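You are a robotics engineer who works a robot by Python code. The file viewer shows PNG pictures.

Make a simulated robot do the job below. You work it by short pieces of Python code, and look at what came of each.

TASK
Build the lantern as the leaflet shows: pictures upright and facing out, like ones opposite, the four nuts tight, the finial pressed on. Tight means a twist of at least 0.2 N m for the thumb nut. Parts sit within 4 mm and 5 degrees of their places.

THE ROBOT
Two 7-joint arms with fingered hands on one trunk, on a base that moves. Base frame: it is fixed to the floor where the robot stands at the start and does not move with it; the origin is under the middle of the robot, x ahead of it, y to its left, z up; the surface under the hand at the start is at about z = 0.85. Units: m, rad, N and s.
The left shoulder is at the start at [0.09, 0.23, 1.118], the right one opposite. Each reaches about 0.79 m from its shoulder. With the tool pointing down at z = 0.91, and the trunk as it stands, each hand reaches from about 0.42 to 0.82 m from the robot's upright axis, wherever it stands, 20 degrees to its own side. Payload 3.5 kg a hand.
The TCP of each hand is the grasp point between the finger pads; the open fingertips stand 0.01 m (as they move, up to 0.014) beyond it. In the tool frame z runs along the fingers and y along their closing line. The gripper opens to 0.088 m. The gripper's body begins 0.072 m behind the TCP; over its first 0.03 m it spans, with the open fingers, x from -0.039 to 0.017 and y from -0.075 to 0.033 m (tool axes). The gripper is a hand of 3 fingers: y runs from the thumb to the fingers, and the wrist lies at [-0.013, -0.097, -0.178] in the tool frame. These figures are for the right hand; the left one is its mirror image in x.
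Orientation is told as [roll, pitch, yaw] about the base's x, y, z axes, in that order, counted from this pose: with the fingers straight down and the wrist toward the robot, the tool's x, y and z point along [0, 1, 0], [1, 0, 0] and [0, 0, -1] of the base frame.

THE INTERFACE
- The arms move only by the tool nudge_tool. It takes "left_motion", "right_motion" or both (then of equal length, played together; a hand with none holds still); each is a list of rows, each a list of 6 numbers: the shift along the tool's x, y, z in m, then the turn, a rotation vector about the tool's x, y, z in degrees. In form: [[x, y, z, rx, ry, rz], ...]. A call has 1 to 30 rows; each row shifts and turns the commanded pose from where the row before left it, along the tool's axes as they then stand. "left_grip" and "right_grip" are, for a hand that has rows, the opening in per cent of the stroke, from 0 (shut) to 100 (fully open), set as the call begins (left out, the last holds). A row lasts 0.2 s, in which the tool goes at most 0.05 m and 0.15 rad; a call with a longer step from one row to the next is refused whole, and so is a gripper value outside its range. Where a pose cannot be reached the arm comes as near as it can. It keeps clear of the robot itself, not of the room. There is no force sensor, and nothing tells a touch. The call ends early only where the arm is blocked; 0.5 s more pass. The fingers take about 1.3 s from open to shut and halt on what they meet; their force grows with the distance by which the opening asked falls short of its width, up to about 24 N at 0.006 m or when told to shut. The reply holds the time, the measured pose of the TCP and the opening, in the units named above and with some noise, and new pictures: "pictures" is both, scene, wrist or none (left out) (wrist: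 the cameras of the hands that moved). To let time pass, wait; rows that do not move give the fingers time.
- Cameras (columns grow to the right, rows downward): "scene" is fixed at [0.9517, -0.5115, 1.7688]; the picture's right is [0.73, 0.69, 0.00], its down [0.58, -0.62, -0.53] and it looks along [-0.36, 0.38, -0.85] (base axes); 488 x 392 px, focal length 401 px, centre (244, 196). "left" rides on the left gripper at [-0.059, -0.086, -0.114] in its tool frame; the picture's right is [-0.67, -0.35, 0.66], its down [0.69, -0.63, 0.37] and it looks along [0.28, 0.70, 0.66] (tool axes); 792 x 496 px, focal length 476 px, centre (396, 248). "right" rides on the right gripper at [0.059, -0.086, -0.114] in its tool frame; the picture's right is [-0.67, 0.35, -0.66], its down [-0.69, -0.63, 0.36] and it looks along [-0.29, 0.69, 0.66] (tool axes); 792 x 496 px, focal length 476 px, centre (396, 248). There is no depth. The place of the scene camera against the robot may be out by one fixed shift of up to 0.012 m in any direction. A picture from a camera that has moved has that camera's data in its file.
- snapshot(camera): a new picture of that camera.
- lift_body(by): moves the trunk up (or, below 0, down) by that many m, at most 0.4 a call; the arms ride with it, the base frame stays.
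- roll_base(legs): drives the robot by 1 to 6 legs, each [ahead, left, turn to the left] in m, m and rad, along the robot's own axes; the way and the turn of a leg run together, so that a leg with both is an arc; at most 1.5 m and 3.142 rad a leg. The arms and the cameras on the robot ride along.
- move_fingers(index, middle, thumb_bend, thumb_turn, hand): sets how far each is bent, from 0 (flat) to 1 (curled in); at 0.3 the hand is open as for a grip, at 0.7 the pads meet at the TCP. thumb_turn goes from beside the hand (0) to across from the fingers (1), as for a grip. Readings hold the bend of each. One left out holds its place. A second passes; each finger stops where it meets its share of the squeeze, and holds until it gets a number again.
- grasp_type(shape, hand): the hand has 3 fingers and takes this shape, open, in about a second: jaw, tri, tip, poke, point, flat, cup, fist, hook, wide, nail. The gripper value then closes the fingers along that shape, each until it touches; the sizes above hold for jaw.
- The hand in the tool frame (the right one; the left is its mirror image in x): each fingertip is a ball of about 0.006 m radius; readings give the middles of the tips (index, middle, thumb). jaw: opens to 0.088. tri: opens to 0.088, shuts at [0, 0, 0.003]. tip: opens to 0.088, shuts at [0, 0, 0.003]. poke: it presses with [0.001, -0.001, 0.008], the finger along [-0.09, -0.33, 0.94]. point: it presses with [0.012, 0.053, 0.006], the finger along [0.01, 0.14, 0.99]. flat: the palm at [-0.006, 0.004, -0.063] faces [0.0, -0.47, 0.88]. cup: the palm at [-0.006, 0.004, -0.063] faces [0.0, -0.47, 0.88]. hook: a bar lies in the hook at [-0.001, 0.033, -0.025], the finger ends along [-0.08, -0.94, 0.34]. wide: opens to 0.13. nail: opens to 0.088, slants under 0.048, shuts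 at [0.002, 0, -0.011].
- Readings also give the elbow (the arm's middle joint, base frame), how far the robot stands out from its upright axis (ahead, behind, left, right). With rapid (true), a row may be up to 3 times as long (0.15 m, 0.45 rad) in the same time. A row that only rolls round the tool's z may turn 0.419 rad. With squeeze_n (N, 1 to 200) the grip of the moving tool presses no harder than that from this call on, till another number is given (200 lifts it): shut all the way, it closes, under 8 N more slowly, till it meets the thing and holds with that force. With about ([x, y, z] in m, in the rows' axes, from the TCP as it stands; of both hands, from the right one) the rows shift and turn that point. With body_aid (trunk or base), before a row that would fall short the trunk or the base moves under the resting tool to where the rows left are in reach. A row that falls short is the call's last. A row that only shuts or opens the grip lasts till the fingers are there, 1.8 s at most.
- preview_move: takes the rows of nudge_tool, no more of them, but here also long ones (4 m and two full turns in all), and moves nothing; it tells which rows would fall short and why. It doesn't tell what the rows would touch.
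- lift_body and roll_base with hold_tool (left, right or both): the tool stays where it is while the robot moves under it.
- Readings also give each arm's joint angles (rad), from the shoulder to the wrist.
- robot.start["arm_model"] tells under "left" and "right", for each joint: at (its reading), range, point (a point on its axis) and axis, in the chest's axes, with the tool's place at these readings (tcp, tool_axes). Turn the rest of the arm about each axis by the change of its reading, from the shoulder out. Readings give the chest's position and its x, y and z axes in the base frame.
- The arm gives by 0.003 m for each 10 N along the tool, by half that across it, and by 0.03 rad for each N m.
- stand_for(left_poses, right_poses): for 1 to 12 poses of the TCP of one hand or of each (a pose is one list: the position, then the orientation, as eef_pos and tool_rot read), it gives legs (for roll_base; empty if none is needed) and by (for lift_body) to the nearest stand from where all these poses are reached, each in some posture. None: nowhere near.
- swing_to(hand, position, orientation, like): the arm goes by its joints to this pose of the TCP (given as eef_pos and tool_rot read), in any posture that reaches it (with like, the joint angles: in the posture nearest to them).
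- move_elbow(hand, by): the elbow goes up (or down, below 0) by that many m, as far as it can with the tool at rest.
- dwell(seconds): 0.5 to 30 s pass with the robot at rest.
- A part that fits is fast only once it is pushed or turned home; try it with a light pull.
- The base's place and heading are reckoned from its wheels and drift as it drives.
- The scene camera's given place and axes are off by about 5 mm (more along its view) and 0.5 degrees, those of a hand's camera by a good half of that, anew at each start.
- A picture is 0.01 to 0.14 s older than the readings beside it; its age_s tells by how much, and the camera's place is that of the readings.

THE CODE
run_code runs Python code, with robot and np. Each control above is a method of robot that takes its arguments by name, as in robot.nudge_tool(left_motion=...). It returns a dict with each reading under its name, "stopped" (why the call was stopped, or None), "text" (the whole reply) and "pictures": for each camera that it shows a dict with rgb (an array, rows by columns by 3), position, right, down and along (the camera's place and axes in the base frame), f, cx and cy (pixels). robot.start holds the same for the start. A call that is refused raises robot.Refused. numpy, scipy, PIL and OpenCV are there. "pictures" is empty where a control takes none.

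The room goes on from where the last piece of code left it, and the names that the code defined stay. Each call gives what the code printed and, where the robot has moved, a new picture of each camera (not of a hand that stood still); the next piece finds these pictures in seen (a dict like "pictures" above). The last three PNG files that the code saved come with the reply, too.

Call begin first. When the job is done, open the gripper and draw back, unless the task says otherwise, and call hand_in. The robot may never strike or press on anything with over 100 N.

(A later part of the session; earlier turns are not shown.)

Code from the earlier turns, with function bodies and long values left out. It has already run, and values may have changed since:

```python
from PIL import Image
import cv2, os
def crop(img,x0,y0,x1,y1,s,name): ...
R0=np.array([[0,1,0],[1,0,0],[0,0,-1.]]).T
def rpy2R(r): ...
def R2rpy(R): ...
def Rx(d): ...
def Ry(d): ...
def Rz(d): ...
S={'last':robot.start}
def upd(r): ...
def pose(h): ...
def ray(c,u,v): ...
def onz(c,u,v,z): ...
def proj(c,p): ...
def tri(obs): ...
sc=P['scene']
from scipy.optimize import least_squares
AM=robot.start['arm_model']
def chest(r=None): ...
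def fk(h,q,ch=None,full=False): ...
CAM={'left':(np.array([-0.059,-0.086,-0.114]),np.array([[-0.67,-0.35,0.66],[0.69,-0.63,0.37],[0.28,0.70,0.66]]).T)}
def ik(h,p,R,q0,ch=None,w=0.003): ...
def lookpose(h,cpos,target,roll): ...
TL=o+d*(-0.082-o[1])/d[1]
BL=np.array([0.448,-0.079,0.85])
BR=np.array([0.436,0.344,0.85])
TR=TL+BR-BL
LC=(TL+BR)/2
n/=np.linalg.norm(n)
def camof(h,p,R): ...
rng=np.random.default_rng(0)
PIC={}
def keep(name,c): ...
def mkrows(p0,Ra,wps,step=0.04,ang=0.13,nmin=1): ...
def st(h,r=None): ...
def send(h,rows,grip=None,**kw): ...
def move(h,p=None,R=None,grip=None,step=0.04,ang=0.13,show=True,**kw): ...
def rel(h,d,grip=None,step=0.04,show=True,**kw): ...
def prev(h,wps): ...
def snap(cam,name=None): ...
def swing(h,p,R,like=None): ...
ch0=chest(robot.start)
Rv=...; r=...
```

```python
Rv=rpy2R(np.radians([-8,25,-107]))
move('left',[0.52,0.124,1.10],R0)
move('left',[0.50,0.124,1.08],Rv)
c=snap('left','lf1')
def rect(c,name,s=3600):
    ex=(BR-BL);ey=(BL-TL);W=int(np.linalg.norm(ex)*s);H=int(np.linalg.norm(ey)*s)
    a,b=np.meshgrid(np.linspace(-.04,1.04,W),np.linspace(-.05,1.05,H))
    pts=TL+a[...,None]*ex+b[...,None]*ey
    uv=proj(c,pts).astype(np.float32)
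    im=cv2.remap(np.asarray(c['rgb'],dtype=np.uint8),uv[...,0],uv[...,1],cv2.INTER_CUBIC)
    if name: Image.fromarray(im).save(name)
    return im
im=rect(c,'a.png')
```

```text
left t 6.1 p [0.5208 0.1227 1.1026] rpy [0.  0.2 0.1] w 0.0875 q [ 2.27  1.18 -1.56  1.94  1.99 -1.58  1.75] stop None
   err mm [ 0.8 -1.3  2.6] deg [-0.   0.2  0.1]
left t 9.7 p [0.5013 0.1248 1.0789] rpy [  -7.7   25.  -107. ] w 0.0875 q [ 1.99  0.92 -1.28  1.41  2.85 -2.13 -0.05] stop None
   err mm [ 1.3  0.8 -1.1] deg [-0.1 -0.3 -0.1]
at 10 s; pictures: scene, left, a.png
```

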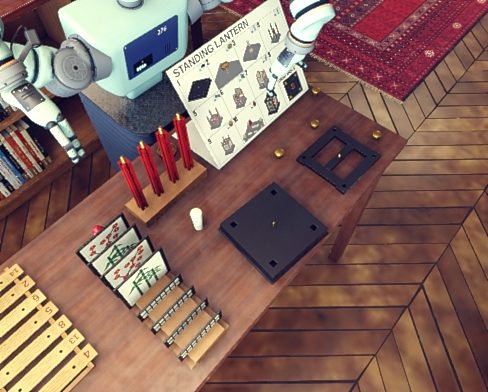

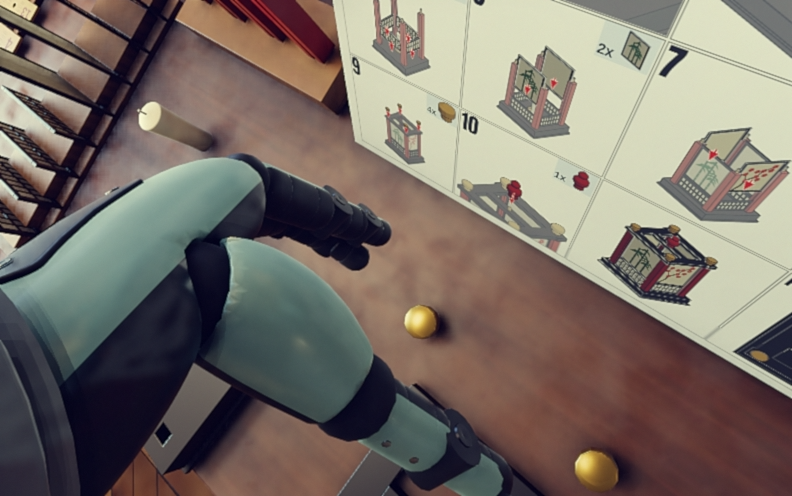

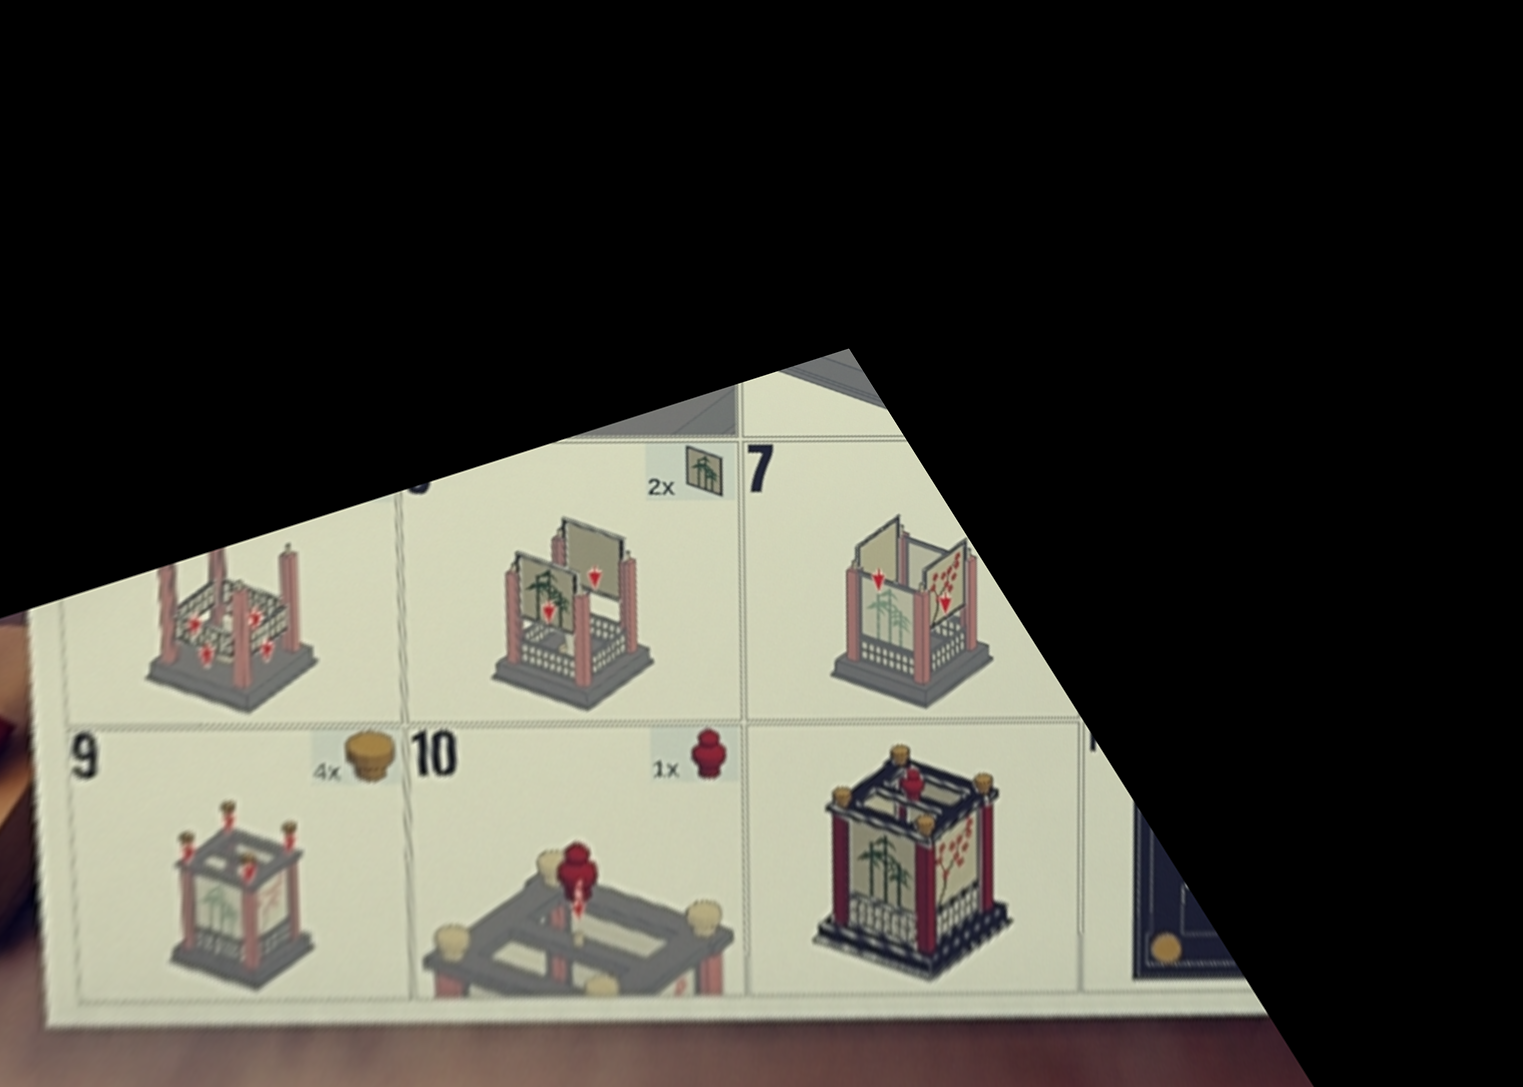

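```python
def findview(h,T,dist=0.28,nn=None,off=0.4,q0=None,wn=1.0,extra=None):
    rg=np.array(AM[h]['range']).copy();rg[5,1]=-0.3
    q0=np.array(S['last'][h+'_joint angles']) if q0 is None else q0
    def f(q):
        p,R,pts=fk(h,q,full=True);c=camof(h,p,R)
        v=c['position']-T;d=np.linalg.norm(v);v/=d
        want=CAM[h][1]@np.array([-off if h=='right' else off,-0.12,1]);want=R@want/np.linalg.norm(want)
        return np.r_[4*(want+v),wn*(v-nn),3*(d-dist),extra(p,R,pts),0.03*(q-q0)]
    s=least_squares(f,np.clip(q0,rg[:,0]+.13,rg[:,1]-.13),bounds=(rg[:,0]+.12,rg[:,1]-.12),max_nfev=60)
    q=s.x;p,R=fk(h,q);c=camof(h,p,R);v=c['position']-T
    print(h,round(s.cost,3),q.round(2),p.round(3),np.degrees(R2rpy(R)).round(),c['position'].round(2),np.degrees(np.arccos(v@nn/np.linalg.norm(v))).round(),proj(c,T).round())
    return p,R,q
ex=lambda p,R,pts:[20*max(0,1.03-p[2]),20*max(0,1.18-pts[5][2]),20*max(0,1.22-pts[3][2]),20*max(0,0.11-(p-LC)@n)]
def LP(a,b): return TL+a*(BR-BL)+b*(BL-TL)
V=[findview('left',LP(a,b),nn=n,extra=ex) for a,b in [(0.25,0.3),(0.55,0.3),(0.85,0.3),(0.85,0.7)]]
```

```text
left 0.322 [ 2.01  0.83 -1.19  1.64  2.74 -1.81  0.11] [0.423 0.023 1.087] [  -6.   17. -105.] [0.39 0.08 1.22] 43.0 [609. 171.]
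left 0.419 [ 1.97  1.22 -1.22  1.89  2.74 -1.89  0.21] [0.419 0.157 1.08 ] [ -3.  24. -92.] [0.37 0.19 1.22] 47.0 [626. 163.]
left 0.419 [ 2.62  1.3  -2.16  1.9   2.74 -1.92  0.22] [0.413 0.291 1.083] [  1.  49. -69.] [0.37 0.24 1.22] 47.0 [627. 165.]
left 0.259 [ 2.16  1.26 -1.89  1.55  2.74 -2.13  0.84] [0.463 0.324 1.027] [  6.  54. -24.] [0.47 0.25 1.16] 40.0 [609. 190.]
at 10 s; pictures: none, as the robot has not moved
```

```python
ims=[]
for i,(p,R,q) in enumerate(V):
    move('left',p+[0.015,0,0],R)
    c=snap('left','lf%d'%(i+2));ims.append(rect(c,None))
Image.fromarray(ims[0]).save('a.png');Image.fromarray(np.where(ims[2].sum(2,keepdims=True)>0,ims[2],ims[1])).save('b.png');Image.fromarray(ims[3]).save('c.png')
```

```text
left t 11.0 p [0.4378 0.0253 1.0865] rpy [  -6.    16.9 -104.6] w 0.0878 q [ 2.05  0.83 -1.22  1.59  2.77 -1.82  0.07] stop None
   err mm [-0.4  1.9 -0.8] deg [0.2 0.2 0.2]
left t 12.2 p [0.434  0.1563 1.0772] rpy [ -3.4  24.  -91.7] w 0.0878 q [ 2.01  1.2  -1.26  1.83  2.75 -1.89  0.16] stop None
   err mm [ 0.2 -1.  -2.5] deg [-0.1  0.1 -0.2]
left t 13.8 p [0.4264 0.2926 1.0847] rpy [  1.2  49.2 -68.6] w 0.0878 q [ 2.2   1.37 -1.59  1.85  2.82 -2.29  0.53] stop None
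   err mm [-1.3  1.8  1.5] deg [-0.2 -0.1  0.1]
left t 15.5 p [0.4798 0.3232 1.028 ] rpy [  5.7  54.2 -24.1] w 0.0878 q [ 2.12  1.23 -1.81  1.48  2.77 -2.22  0.88] stop None
   err mm [ 1.7 -0.9  1.4] deg [-0.  -0.   0.4]
at 15 s; pictures: scene, left, a.png, b.png, c.png
```

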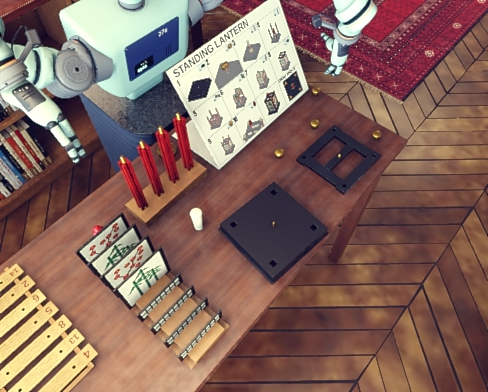

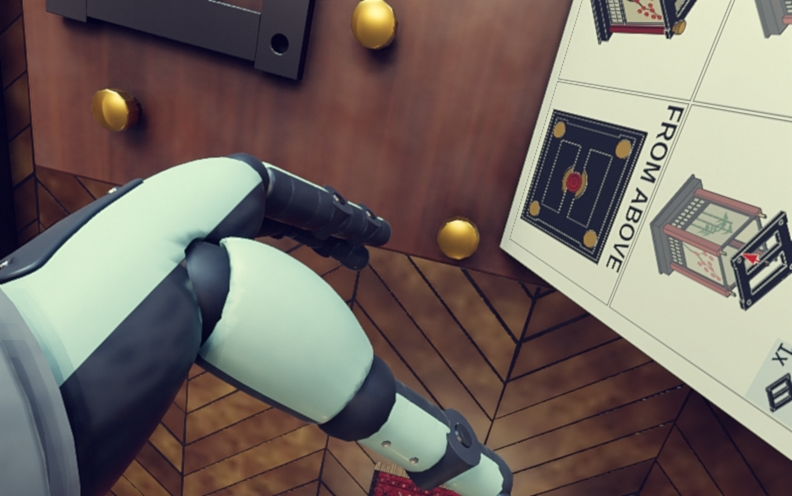

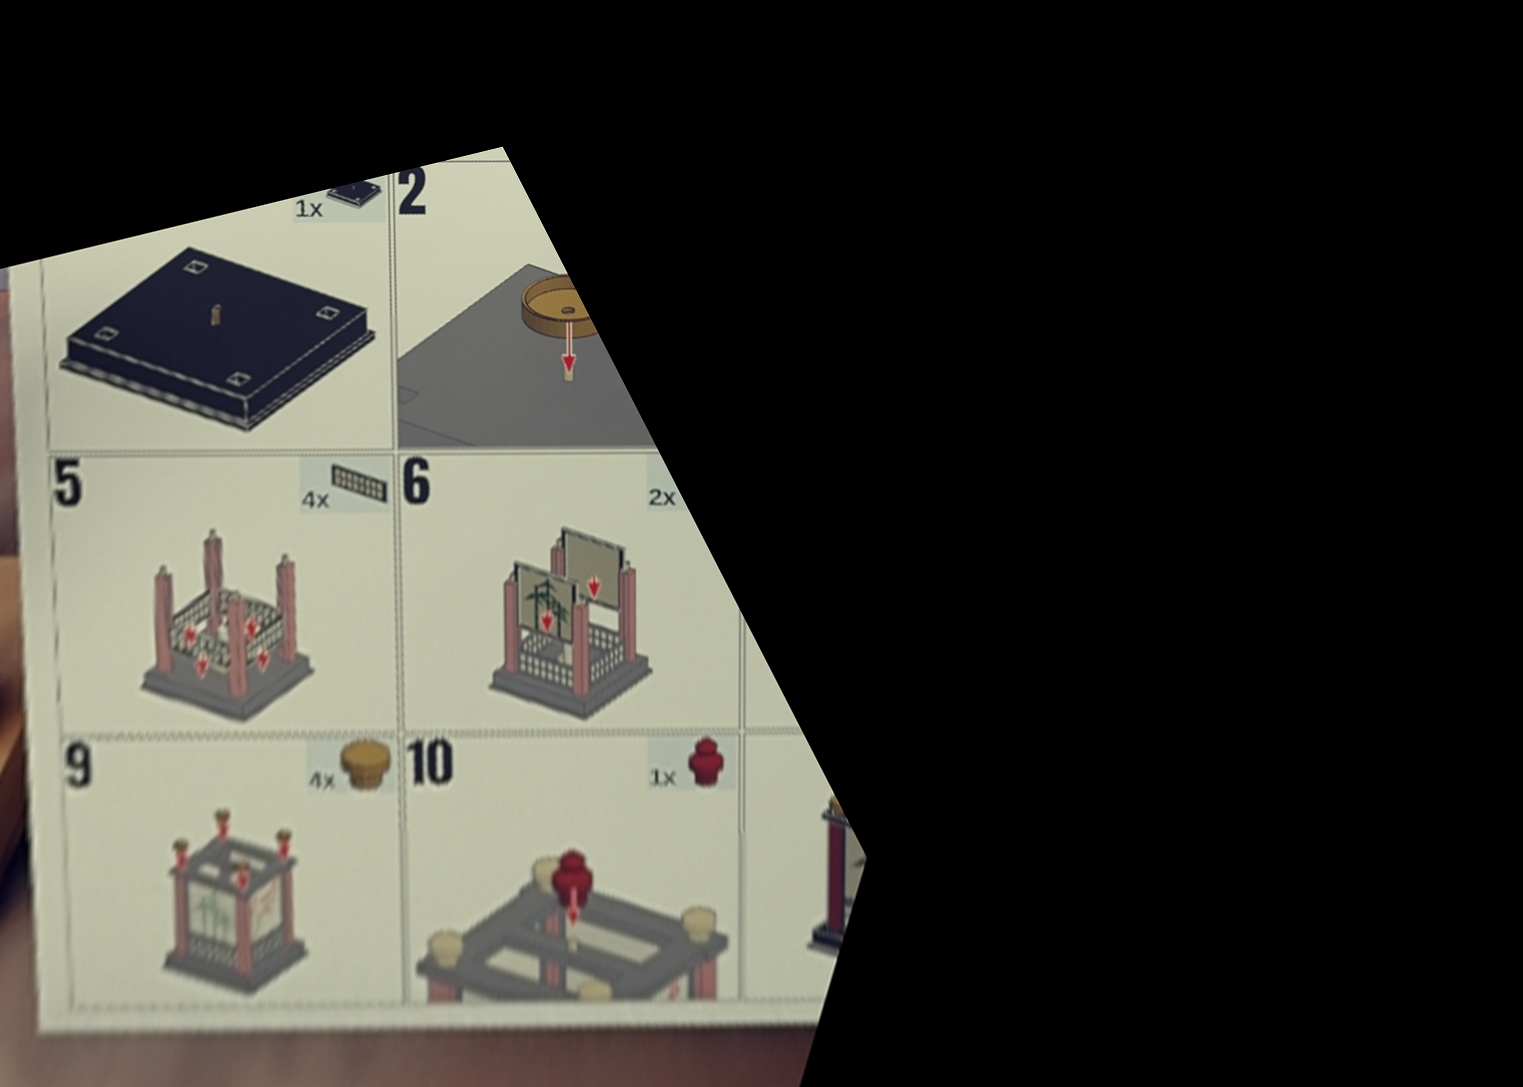

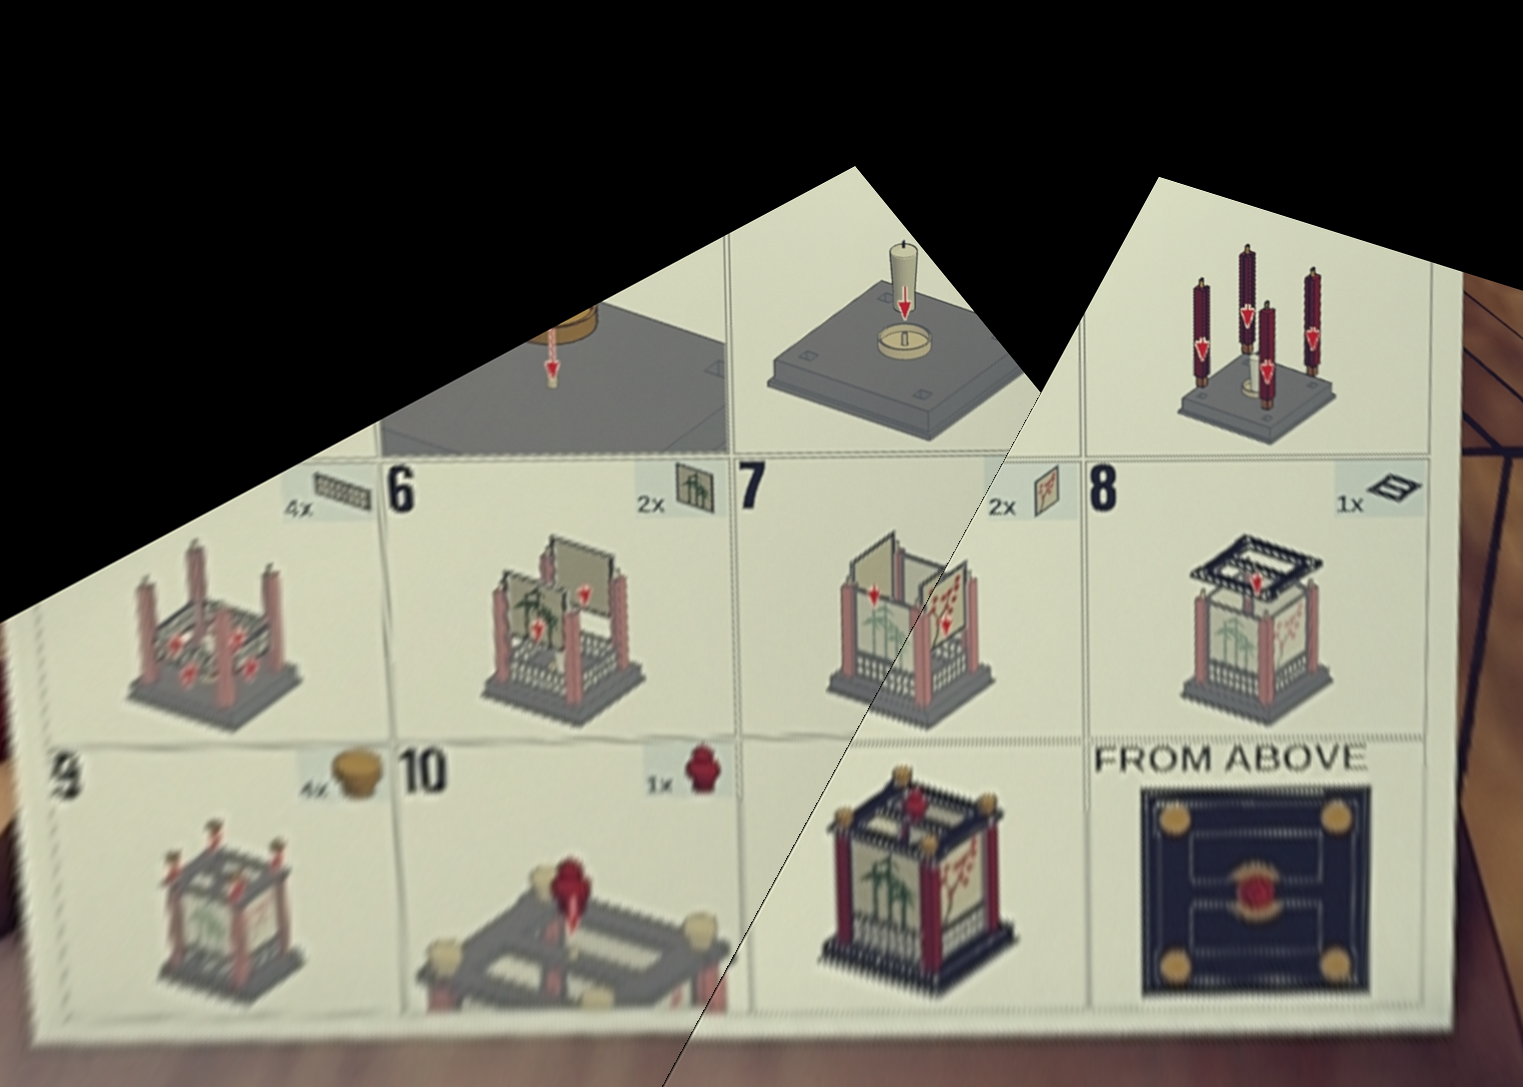

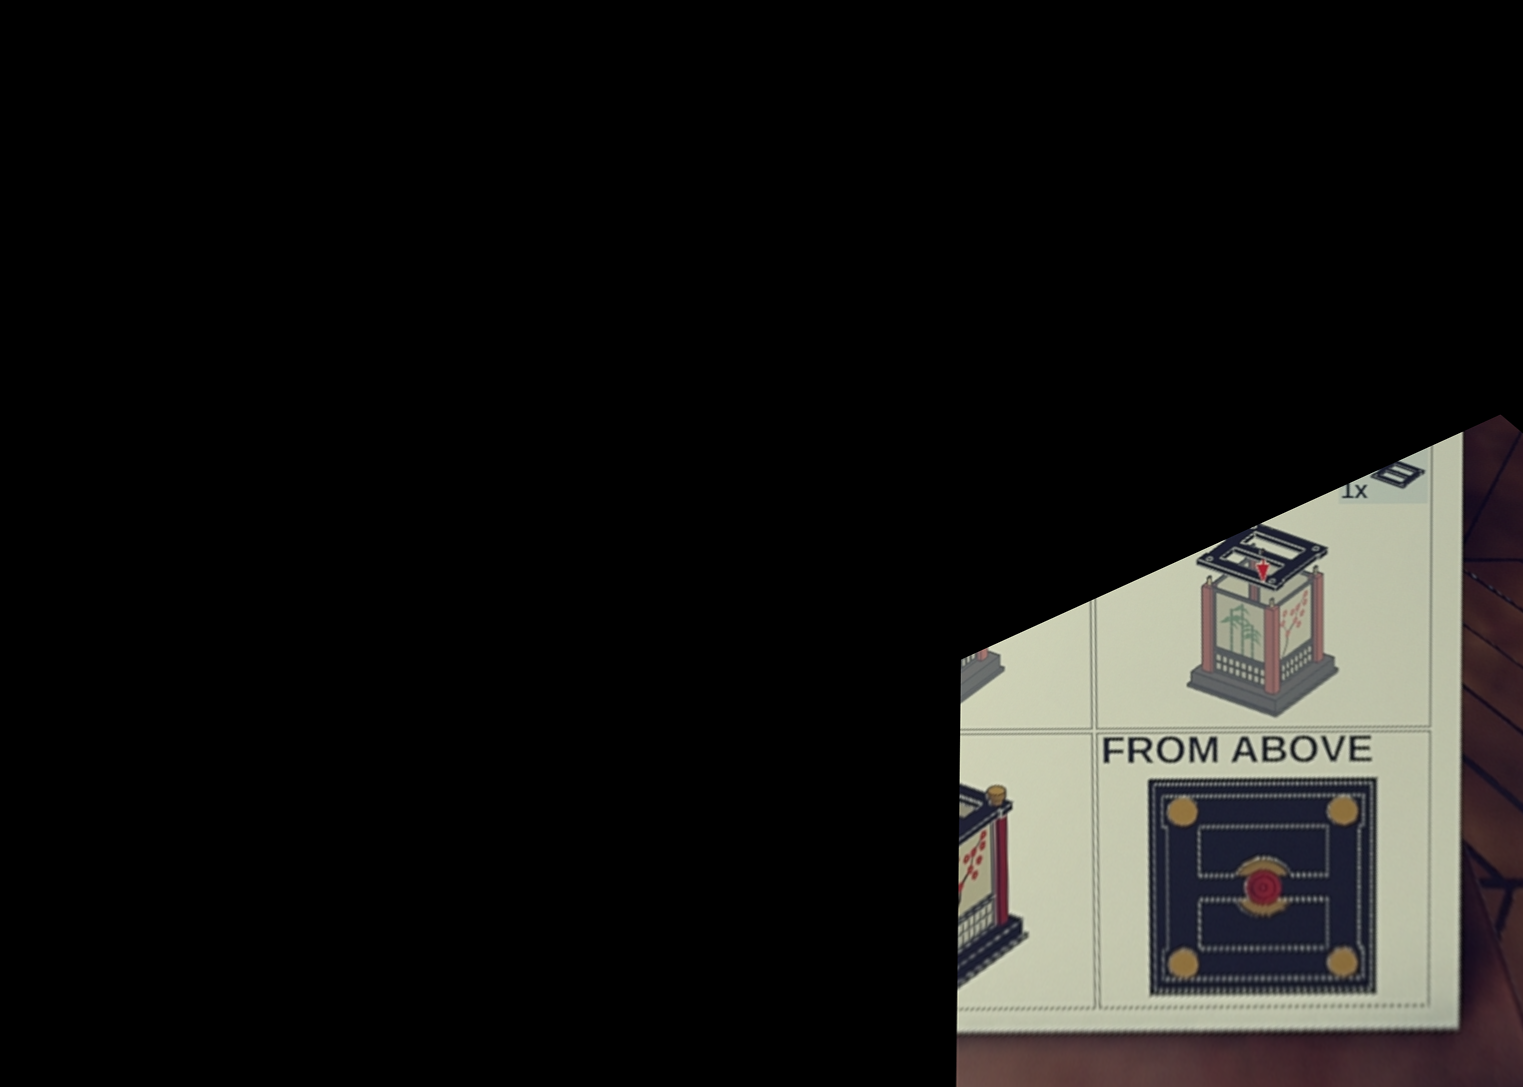

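```python
L=PIC['st_left'];Rr=PIC['st_right']
print('cabinet',onz(L,497,170,0),onz(L,372,335,0),onz(L,372,45,0),onz(L,440,110,0))
print('cab in right',onz(Rr,228,78,0),onz(Rr,325,2,0),'table leg',onz(Rr,432,172,0),'green',onz(Rr,452,32,0), 'kitchen',onz(Rr,478,50,0))
for u,v in [(0,790),(360,515),(600,1160),(985,700),(1222,420),(960,270)]: print(onz(sc,u/3,v/3,0.85))
print('leg',onz(sc,1003/3,785/3,0),'rug',onz(sc,1210/3,305/3,0),onz(sc,1460/3,40/3,0),onz(sc,890/3,140/3,0))
print('view corners',[onz(sc,u,v,0).round(2) for u,v in [(488,0),(488,392),(200,392)]])
for h,pos in [('left',[0.76,-0.05,1.10]),('right',[0.76,-0.2,1.10]),('right',[0.76,-0.12,1.22])]:
    for yaws in [(0,),(-45,0,45),(-90,0,90)]:
        r=robot.stand_for(**{h+'_poses':[pos+[0,0,float(np.radians(y))] for y in yaws]});print(h,pos,yaws,r['text'])
```

```text
cabinet [1.6933 0.0201 0.    ] [1.5328 0.8194 0.    ] [3.1634 0.0426 0.    ] [2.2209 0.0188 0.    ]
cab in right [1.7109 0.0097 0.    ] [2.5848 0.061  0.    ] table leg [ 2.2945 -0.8818  0.    ] green [ 3.5775 -0.5063  0.    ] kitchen [ 3.7412 -0.7268  0.    ]
[ 0.2592 -0.6455  0.85  ]
[ 0.2526 -0.2757  0.85  ]
[ 0.8144 -0.4993  0.85  ]
[ 0.7944 -0.0303  0.85  ]
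[0.779  0.3765 0.85  ]
[0.4637 0.3655 0.85  ]
leg [0.7592 0.3147 0.    ] rug [0.4427 1.4445 0.    ] [0.4129 2.6274 0.    ] [-0.3552  1.3975  0.    ]
view corners [array([0.35, 2.79, 0.  ]), array([1.54, 0.28, 0.  ]), array([ 0.7, -0.5,  0. ])]
left [0.76, -0.05, 1.1] (0,) legs: [[0.075, -0.15, 0.0], [0.0, 0.0, -0.262]]
by: 0.0
left [0.76, -0.05, 1.1] (-45, 0, 45) legs: [[0.075, -0.15, 0.0], [0.0, 0.0, -0.524]]
by: 0.0
left [0.76, -0.05, 1.1] (-90, 0, 90) legs: [[0.075, -0.075, 0.0], [0.0, 0.0, -1.047]]
by: 0.0
right [0.76, -0.2, 1.1] (0,) legs: [[0.075, 0.0, 0.0], [0.0, 0.0, 0.262]]
by: 0.0
right [0.76, -0.2, 1.1] (-45, 0, 45) legs: [[0.075, -0.075, 0.0], [0.0, 0.0, 0.524]]
by: 0.0
right [0.76, -0.2, 1.1] (-90, 0, 90) legs: [[0.075, -0.15, 0.0], [0.0, 0.0, 1.047]]
by: 0.0
right [0.76, -0.12, 1.22] (0,) legs: [[0.0, 0.0, 1.047]]
by: 0.1
right [0.76, -0.12, 1.22] (-45, 0, 45) legs: [[0.0, 0.0, 1.047]]
by: 0.2
right [0.76, -0.12, 1.22] (-90, 0, 90) legs: [[0.075, -0.15, 0.0], [0.0, 0.0, 1.571]]
by: 0.2
at 15 s; pictures: scene
```

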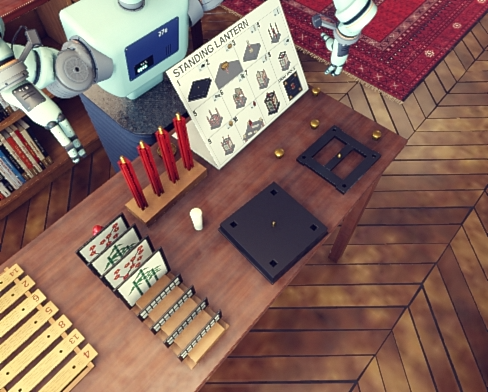

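```python
A=[];B=[];C_=[];Q=[];CR=[]
for i in range(8):
    r=robot.snapshot(camera='left');c=r['pictures']['left']
    if i==0: print(r['text'],r.keys())
    C_.append(c['position']);CR.append(c['along'])
    r=upd(robot.dwell(seconds=0.5))
    A.append(r['left_eef_pos']);B.append(r['left_tool_rot']);Q.append(r['left_joint angles'])
for X in (A,B,C_,CR,Q): print(np.mean(X,0),np.std(X,0))
print(np.array(C_))
```

```text
taken dict_keys(['stopped', 'text', 'taken', 'pictures'])
[0.4795 0.3231 1.0279] [0.0001 0.0001 0.0001]
[ 0.113  0.946 -0.414] [0. 0. 0.]
[0.4843 0.2427 1.1591] [0.0008 0.0002 0.0002]
[ 0.0484  0.3669 -0.929 ] [0.0008 0.0023 0.0009]
[ 2.1173  1.232  -1.808   1.4817  2.7612 -2.2171  0.878 ] [0.0007 0.     0.     0.0007 0.0007 0.0003 0.    ]
[[0.4863 0.2433 1.1593]
 [0.4842 0.2429 1.1594]
 [0.484  0.2426 1.159 ]
 [0.4839 0.2426 1.159 ]
 [0.4839 0.2426 1.159 ]
 [0.4839 0.2426 1.159 ]
 [0.4839 0.2426 1.159 ]
 [0.4839 0.2426 1.159 ]]
at 20 s; pictures: scene
```

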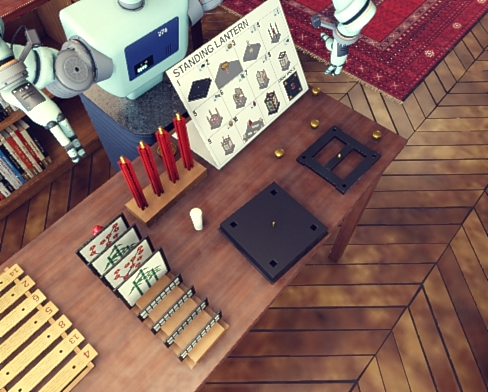

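```python
def look(h,name,wait=1.0):
    if wait: upd(robot.dwell(seconds=wait))
    c=dict(snap(h));c['hand']=h;c['tp'],c['tR']=pose(h);c['tips']=S['last'][h+'_fingertips'];PIC[name]=c;return c
def E(r=0,p=0,y=0): return rpy2R(np.radians([r,p,y]))
def mosaic(names,fn,cols=2):
    ims=[np.asarray(PIC[k]['rgb'],dtype=np.uint8) if isinstance(k,str) else k for k in names]
    H=max(i.shape[0] for i in ims);W=max(i.shape[1] for i in ims)
    rows=(len(ims)+cols-1)//cols;M=np.zeros((rows*H,cols*W,3),np.uint8)
    for i,im in enumerate(ims): M[i//cols*H:i//cols*H+im.shape[0],i%cols*W:i%cols*W+im.shape[1]]=im
    Image.fromarray(M).save(fn)
look('left','L0')
for i,(p,e) in enumerate([([0.55,0.26,1.03],(0,25,0)),([0.62,0.24,1.02],(0,0,0)),([0.66,0.2,1.02],(0,0,-50)),([0.6,0.12,1.03],(0,15,-85)),([0.62,0.0,1.03],(0,0,-40)),([0.62,-0.06,1.03],(0,0,0)),([0.64,-0.04,1.03],(-15,0,-70))]):
    move('left',p,E(*e));look('left','L%d'%(i+1))
mosaic(['L0','L1','L2','L3'],'a.png');mosaic(['L4','L5','L6','L7'],'b.png')
```

```text
left t 22.2 p [0.5492 0.2595 1.0301] rpy [-0.5 25.  -0.2] w 0.0878 q [ 2.09  1.28 -1.66  1.56  2.35 -1.66  1.18] stop None
   err mm [-0.8 -0.5  0.1] deg [-0.4  0.  -0. ]
left t 24.5 p [0.6202 0.2405 1.017 ] rpy [ 0.4 -0.1 -0.1] w 0.0878 q [ 1.98  1.28 -1.6   1.69  1.75 -1.25  1.27] stop None
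   err mm [ 0.2  0.5 -3. ] deg [ 0.4 -0.1 -0.1]
left t 27.3 p [0.6577 0.1977 1.0235] rpy [ -0.3  -0.2 -50.1] w 0.0878 q [ 1.78  1.06 -1.29  1.18  2.34 -1.29 -0.04] stop None
   err mm [-2.3 -2.3  3.5] deg [-0.4  0.2 -0.1]
left t 29.9 p [0.6011 0.1217 1.0279] rpy [  0.   15.1 -85.3] w 0.0878 q [ 1.89  0.84 -1.32  1.12  2.56 -1.73 -0.25] stop None
   err mm [ 1.1  1.7 -2.1] deg [ 0.1  0.  -0.3]
left t 32.7 p [ 0.6188 -0.0009  1.0297] rpy [  0.3  -0.1 -39.9] w 0.0878 q [ 2.03  0.76 -1.52  1.36  1.99 -1.08  0.68] stop None
   err mm [-1.2 -0.9 -0.3] deg [ 0.2 -0.2  0.1]
left t 35.3 p [ 0.6221 -0.0602  1.0296] rpy [0.  0.3 0.2] w 0.0878 q [ 2.26  0.44 -1.77  1.18  1.96 -1.32  1.63] stop None
   err mm [ 2.1 -0.2 -0.4] deg [-0.   0.3  0.2]
STOPPED stopped in row 9 (left hand): the arm was blocked; the commanded pose is now the measured one
left t 39.1 p [ 0.6317 -0.0459  1.0464] rpy [-10.    1.7 -47.2] w 0.0878 q [ 1.96  0.55 -1.31  0.95  2.27 -1.29  0.4 ] stop stopped in row 9 (left hand): the arm was blocked; the commanded pose is now the measured one
   err mm [-8.3 -5.9 16.4] deg [ 4.  -3.4 22.7]
at 40 s; pictures: scene, left, a.png, b.png
```

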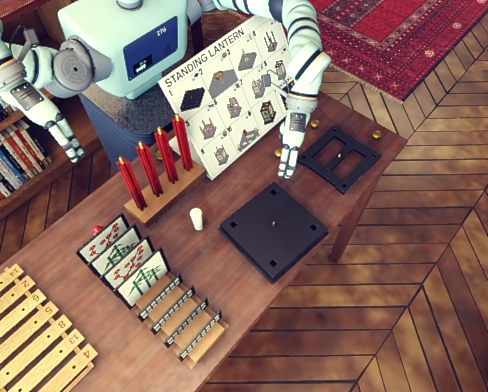

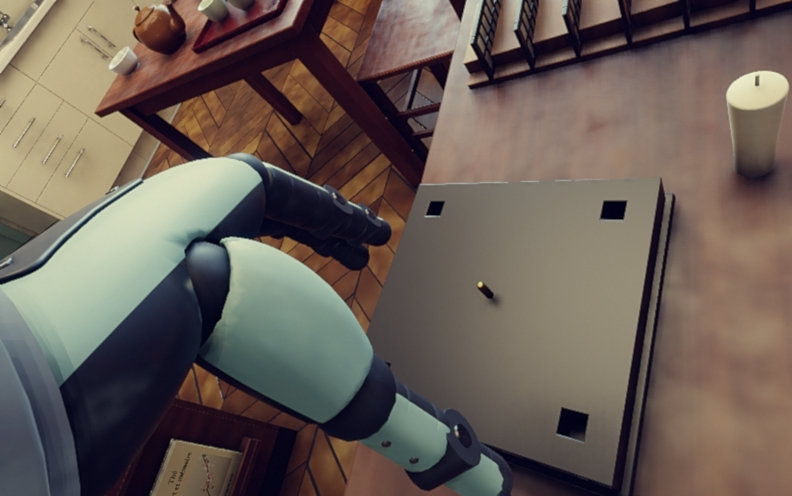

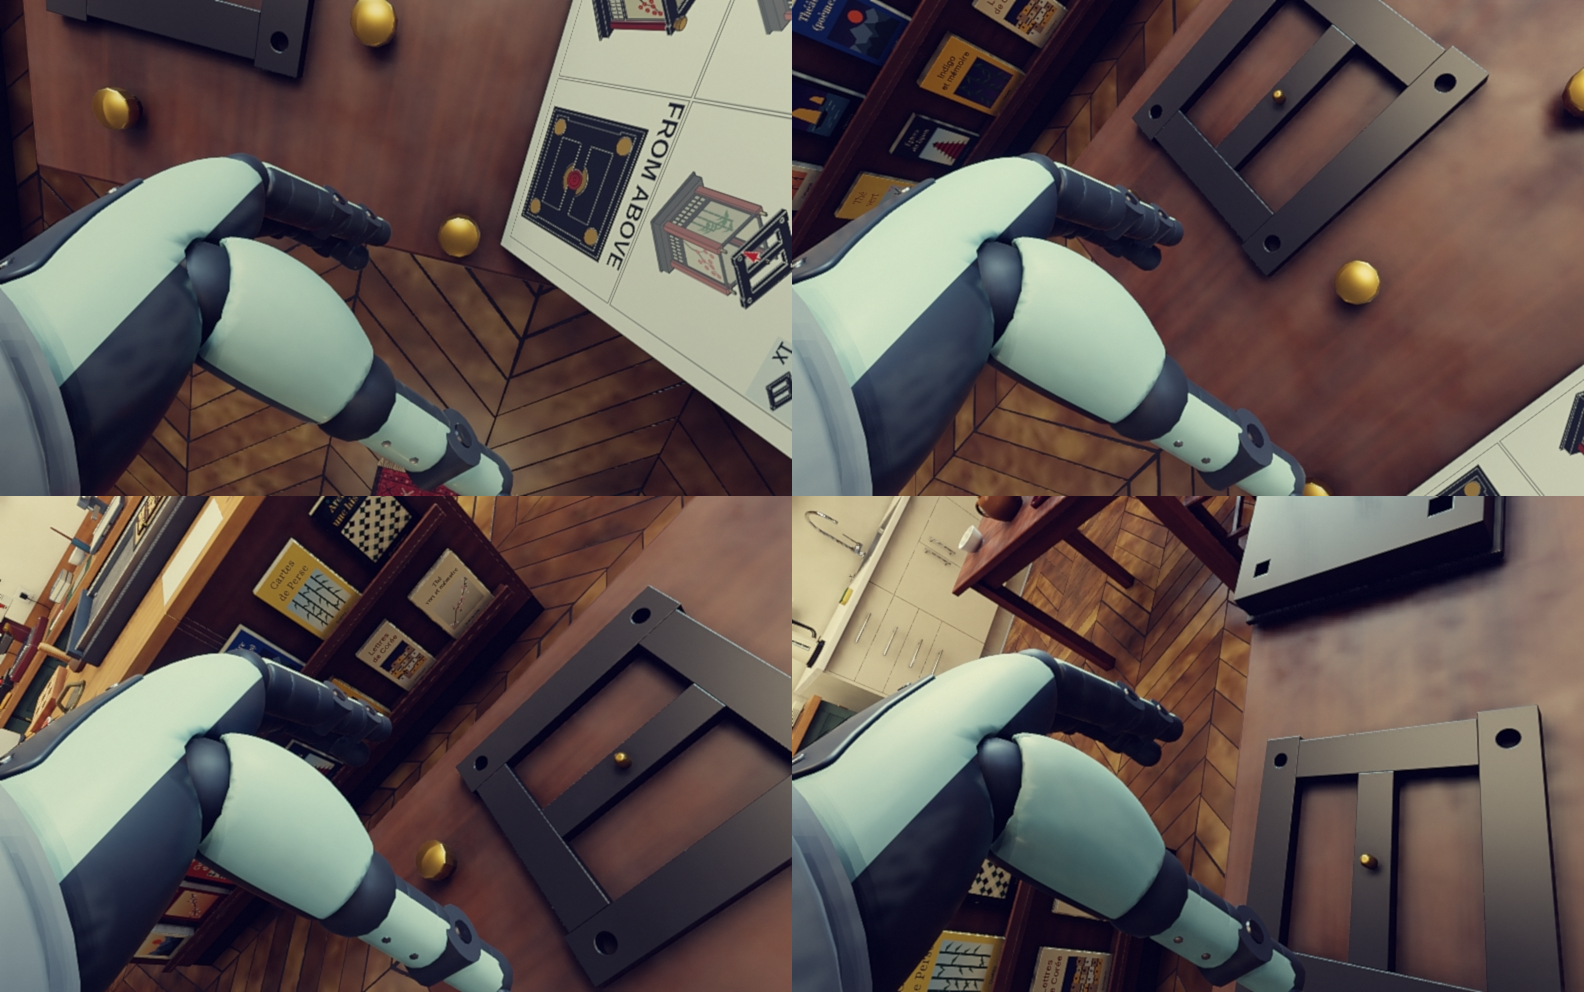

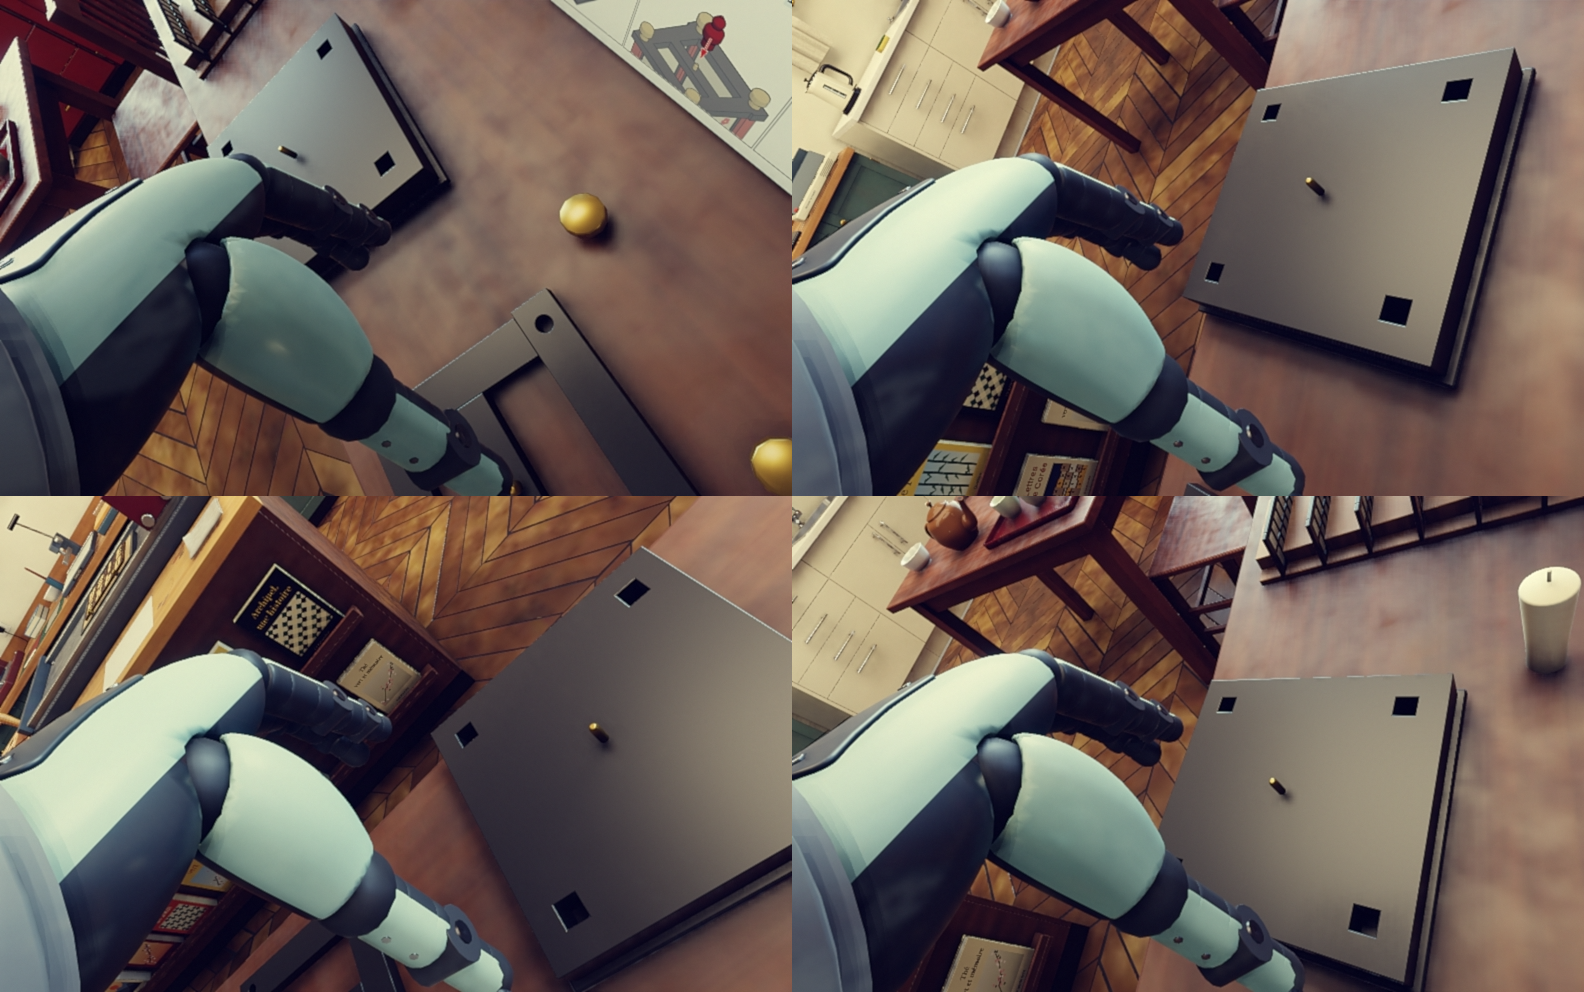

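```python
s1=snap('scene','bump')
crop(s1['rgb'],120,0,360,220,5,'a.png')
print(S['last']['text'])
p,R,pts=fk('left',S['last']['left_joint angles'],full=True);print(np.array(pts))
```

```text
t: 40.1
left_eef_pos: [0.6314, -0.0461, 1.0469]
left_tool_rot: [-0.174, 0.029, -0.824]
left_grip_width: 0.0878
left_shape: jaw
left_bend: [0.3, 0.3, 0.3, 0.97]
left_fingertips: [[-0.0049, 0.0497, 0.0024], [0.0086, 0.05, 0.003], [0.0, -0.0501, 0.0009]]
left_joint angles: [1.965, 0.552, -1.311, 0.949, 2.267, -1.29, 0.403]
left_elbow: [0.3906, 0.2411, 1.1774]
right_eef_pos: [0.398, -0.3942, 1.2198]
right_tool_rot: [0.001, 0.0, 0.002]
right_grip_width: 0.0878
right_shape: jaw
right_bend: [0.3, 0.3, 0.3, 0.97]
right_fingertips: [[0.0057, 0.0487, 0.0021], [-0.0095, 0.0503, 0.0032], [-0.0003, -0.0498, 0.0016]]
right_joint angles: [0.876, 2.337, -0.169, 1.791, 2.658, -1.552, 0.757]
right_elbow: [0.0461, -0.4658, 1.2821]
trunk travel left (down, up): [-0.172, 0.282]
robot x, y, heading: [-0.0003, -0.0021, 0.001]
stands out: [0.691, 0.231, 0.311, 0.543]
chest position: [0.0337, -0.0026, 1.0926]
chest axes: [[0.978, 0.0004, -0.2086], [0.0, 1.0, 0.0021], [0.2086, -0.0021, 0.978]]
[[0.0699 0.1716 1.0858]
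 [0.0933 0.2308 1.1079]
 [0.1803 0.2424 1.1292]
 [0.3872 0.2408 1.1792]
 [0.4685 0.1935 1.1979]
 [0.5979 0.0514 1.2265]
 [0.6142 0.0228 1.1823]]
at 40 s; pictures: a.png
```

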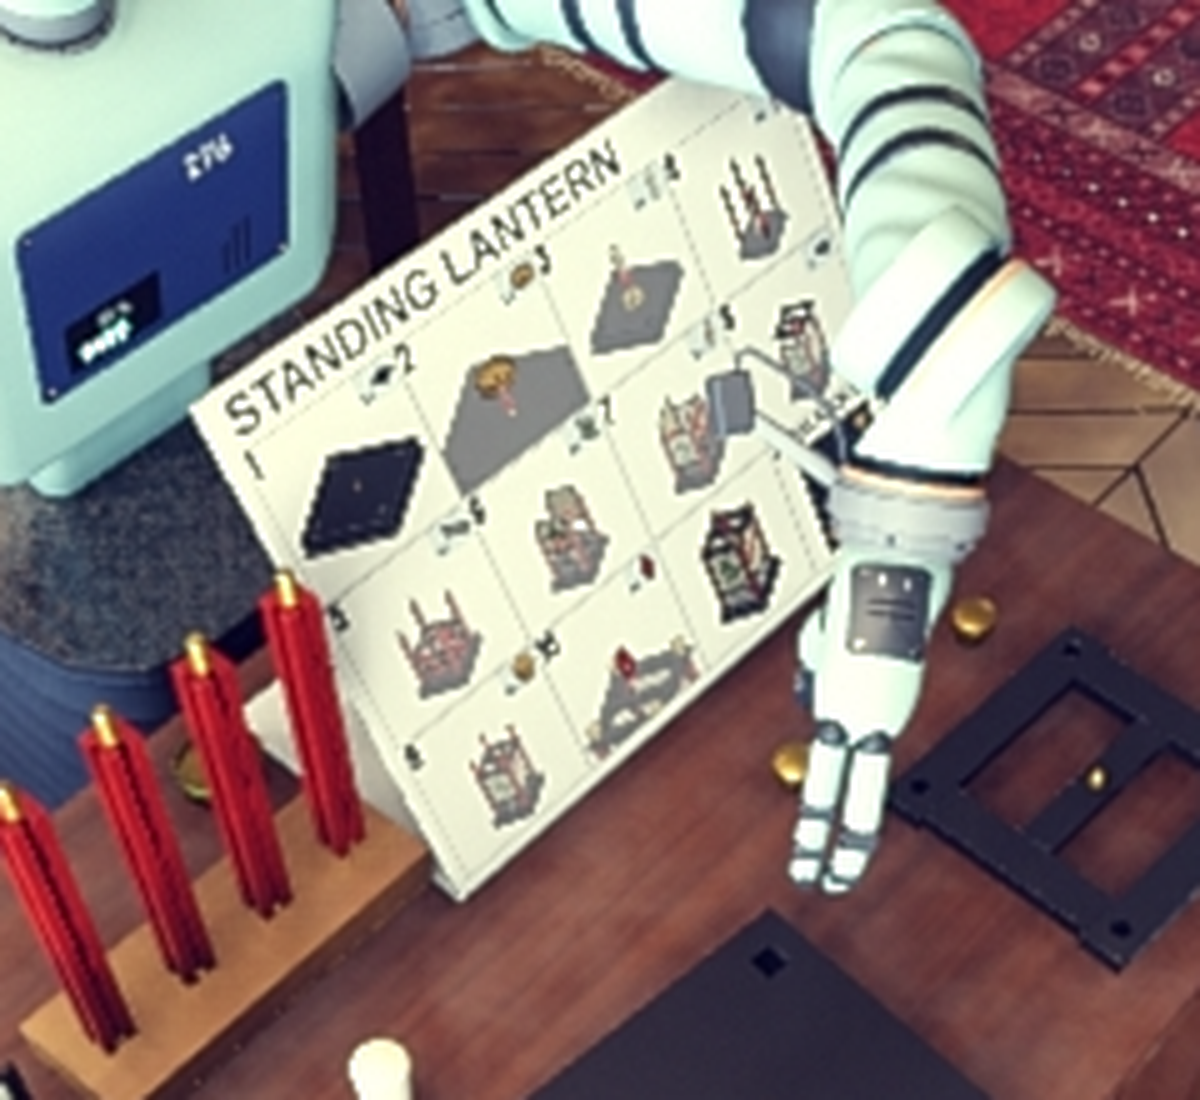

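```python
p,R=pose('left')
move('left',p+[-0.03,0.02,0.08],R,step=0.02)
print(S['last']['left_elbow'])
move('left',[0.54,0.08,1.22],E(0,0,-20),step=0.03)
print(S['last']['left_elbow'])
s1=snap('scene','bump2')
crop(s1['rgb'],100,0,340,240,5,'a.png');crop(PIC['hi_scene']['rgb'],100,0,340,240,5,'b.png')
```

```text
left t 42.0 p [ 0.6026 -0.0271  1.1264] rpy [-10.1   1.9 -47.4] w 0.0878 q [ 2.08  0.67 -1.27  1.06  2.36 -1.44  0.53] stop None
   err mm [ 1.2 -1.  -0.5] deg [ 0.1  0.3 -0.2]
[0.3728, 0.2664, 1.2193]
left t 44.2 p [0.5383 0.0842 1.22  ] rpy [  0.   -0.5 -19.8] w 0.0878 q [ 2.41  1.05 -1.47  1.52  2.29 -1.6   1.18] stop None
   err mm [-1.7  4.2  0. ] deg [-0.2 -0.5  0.2]
[0.2942, 0.3543, 1.3023]
at 44 s; pictures: scene, left, a.png, b.png
```

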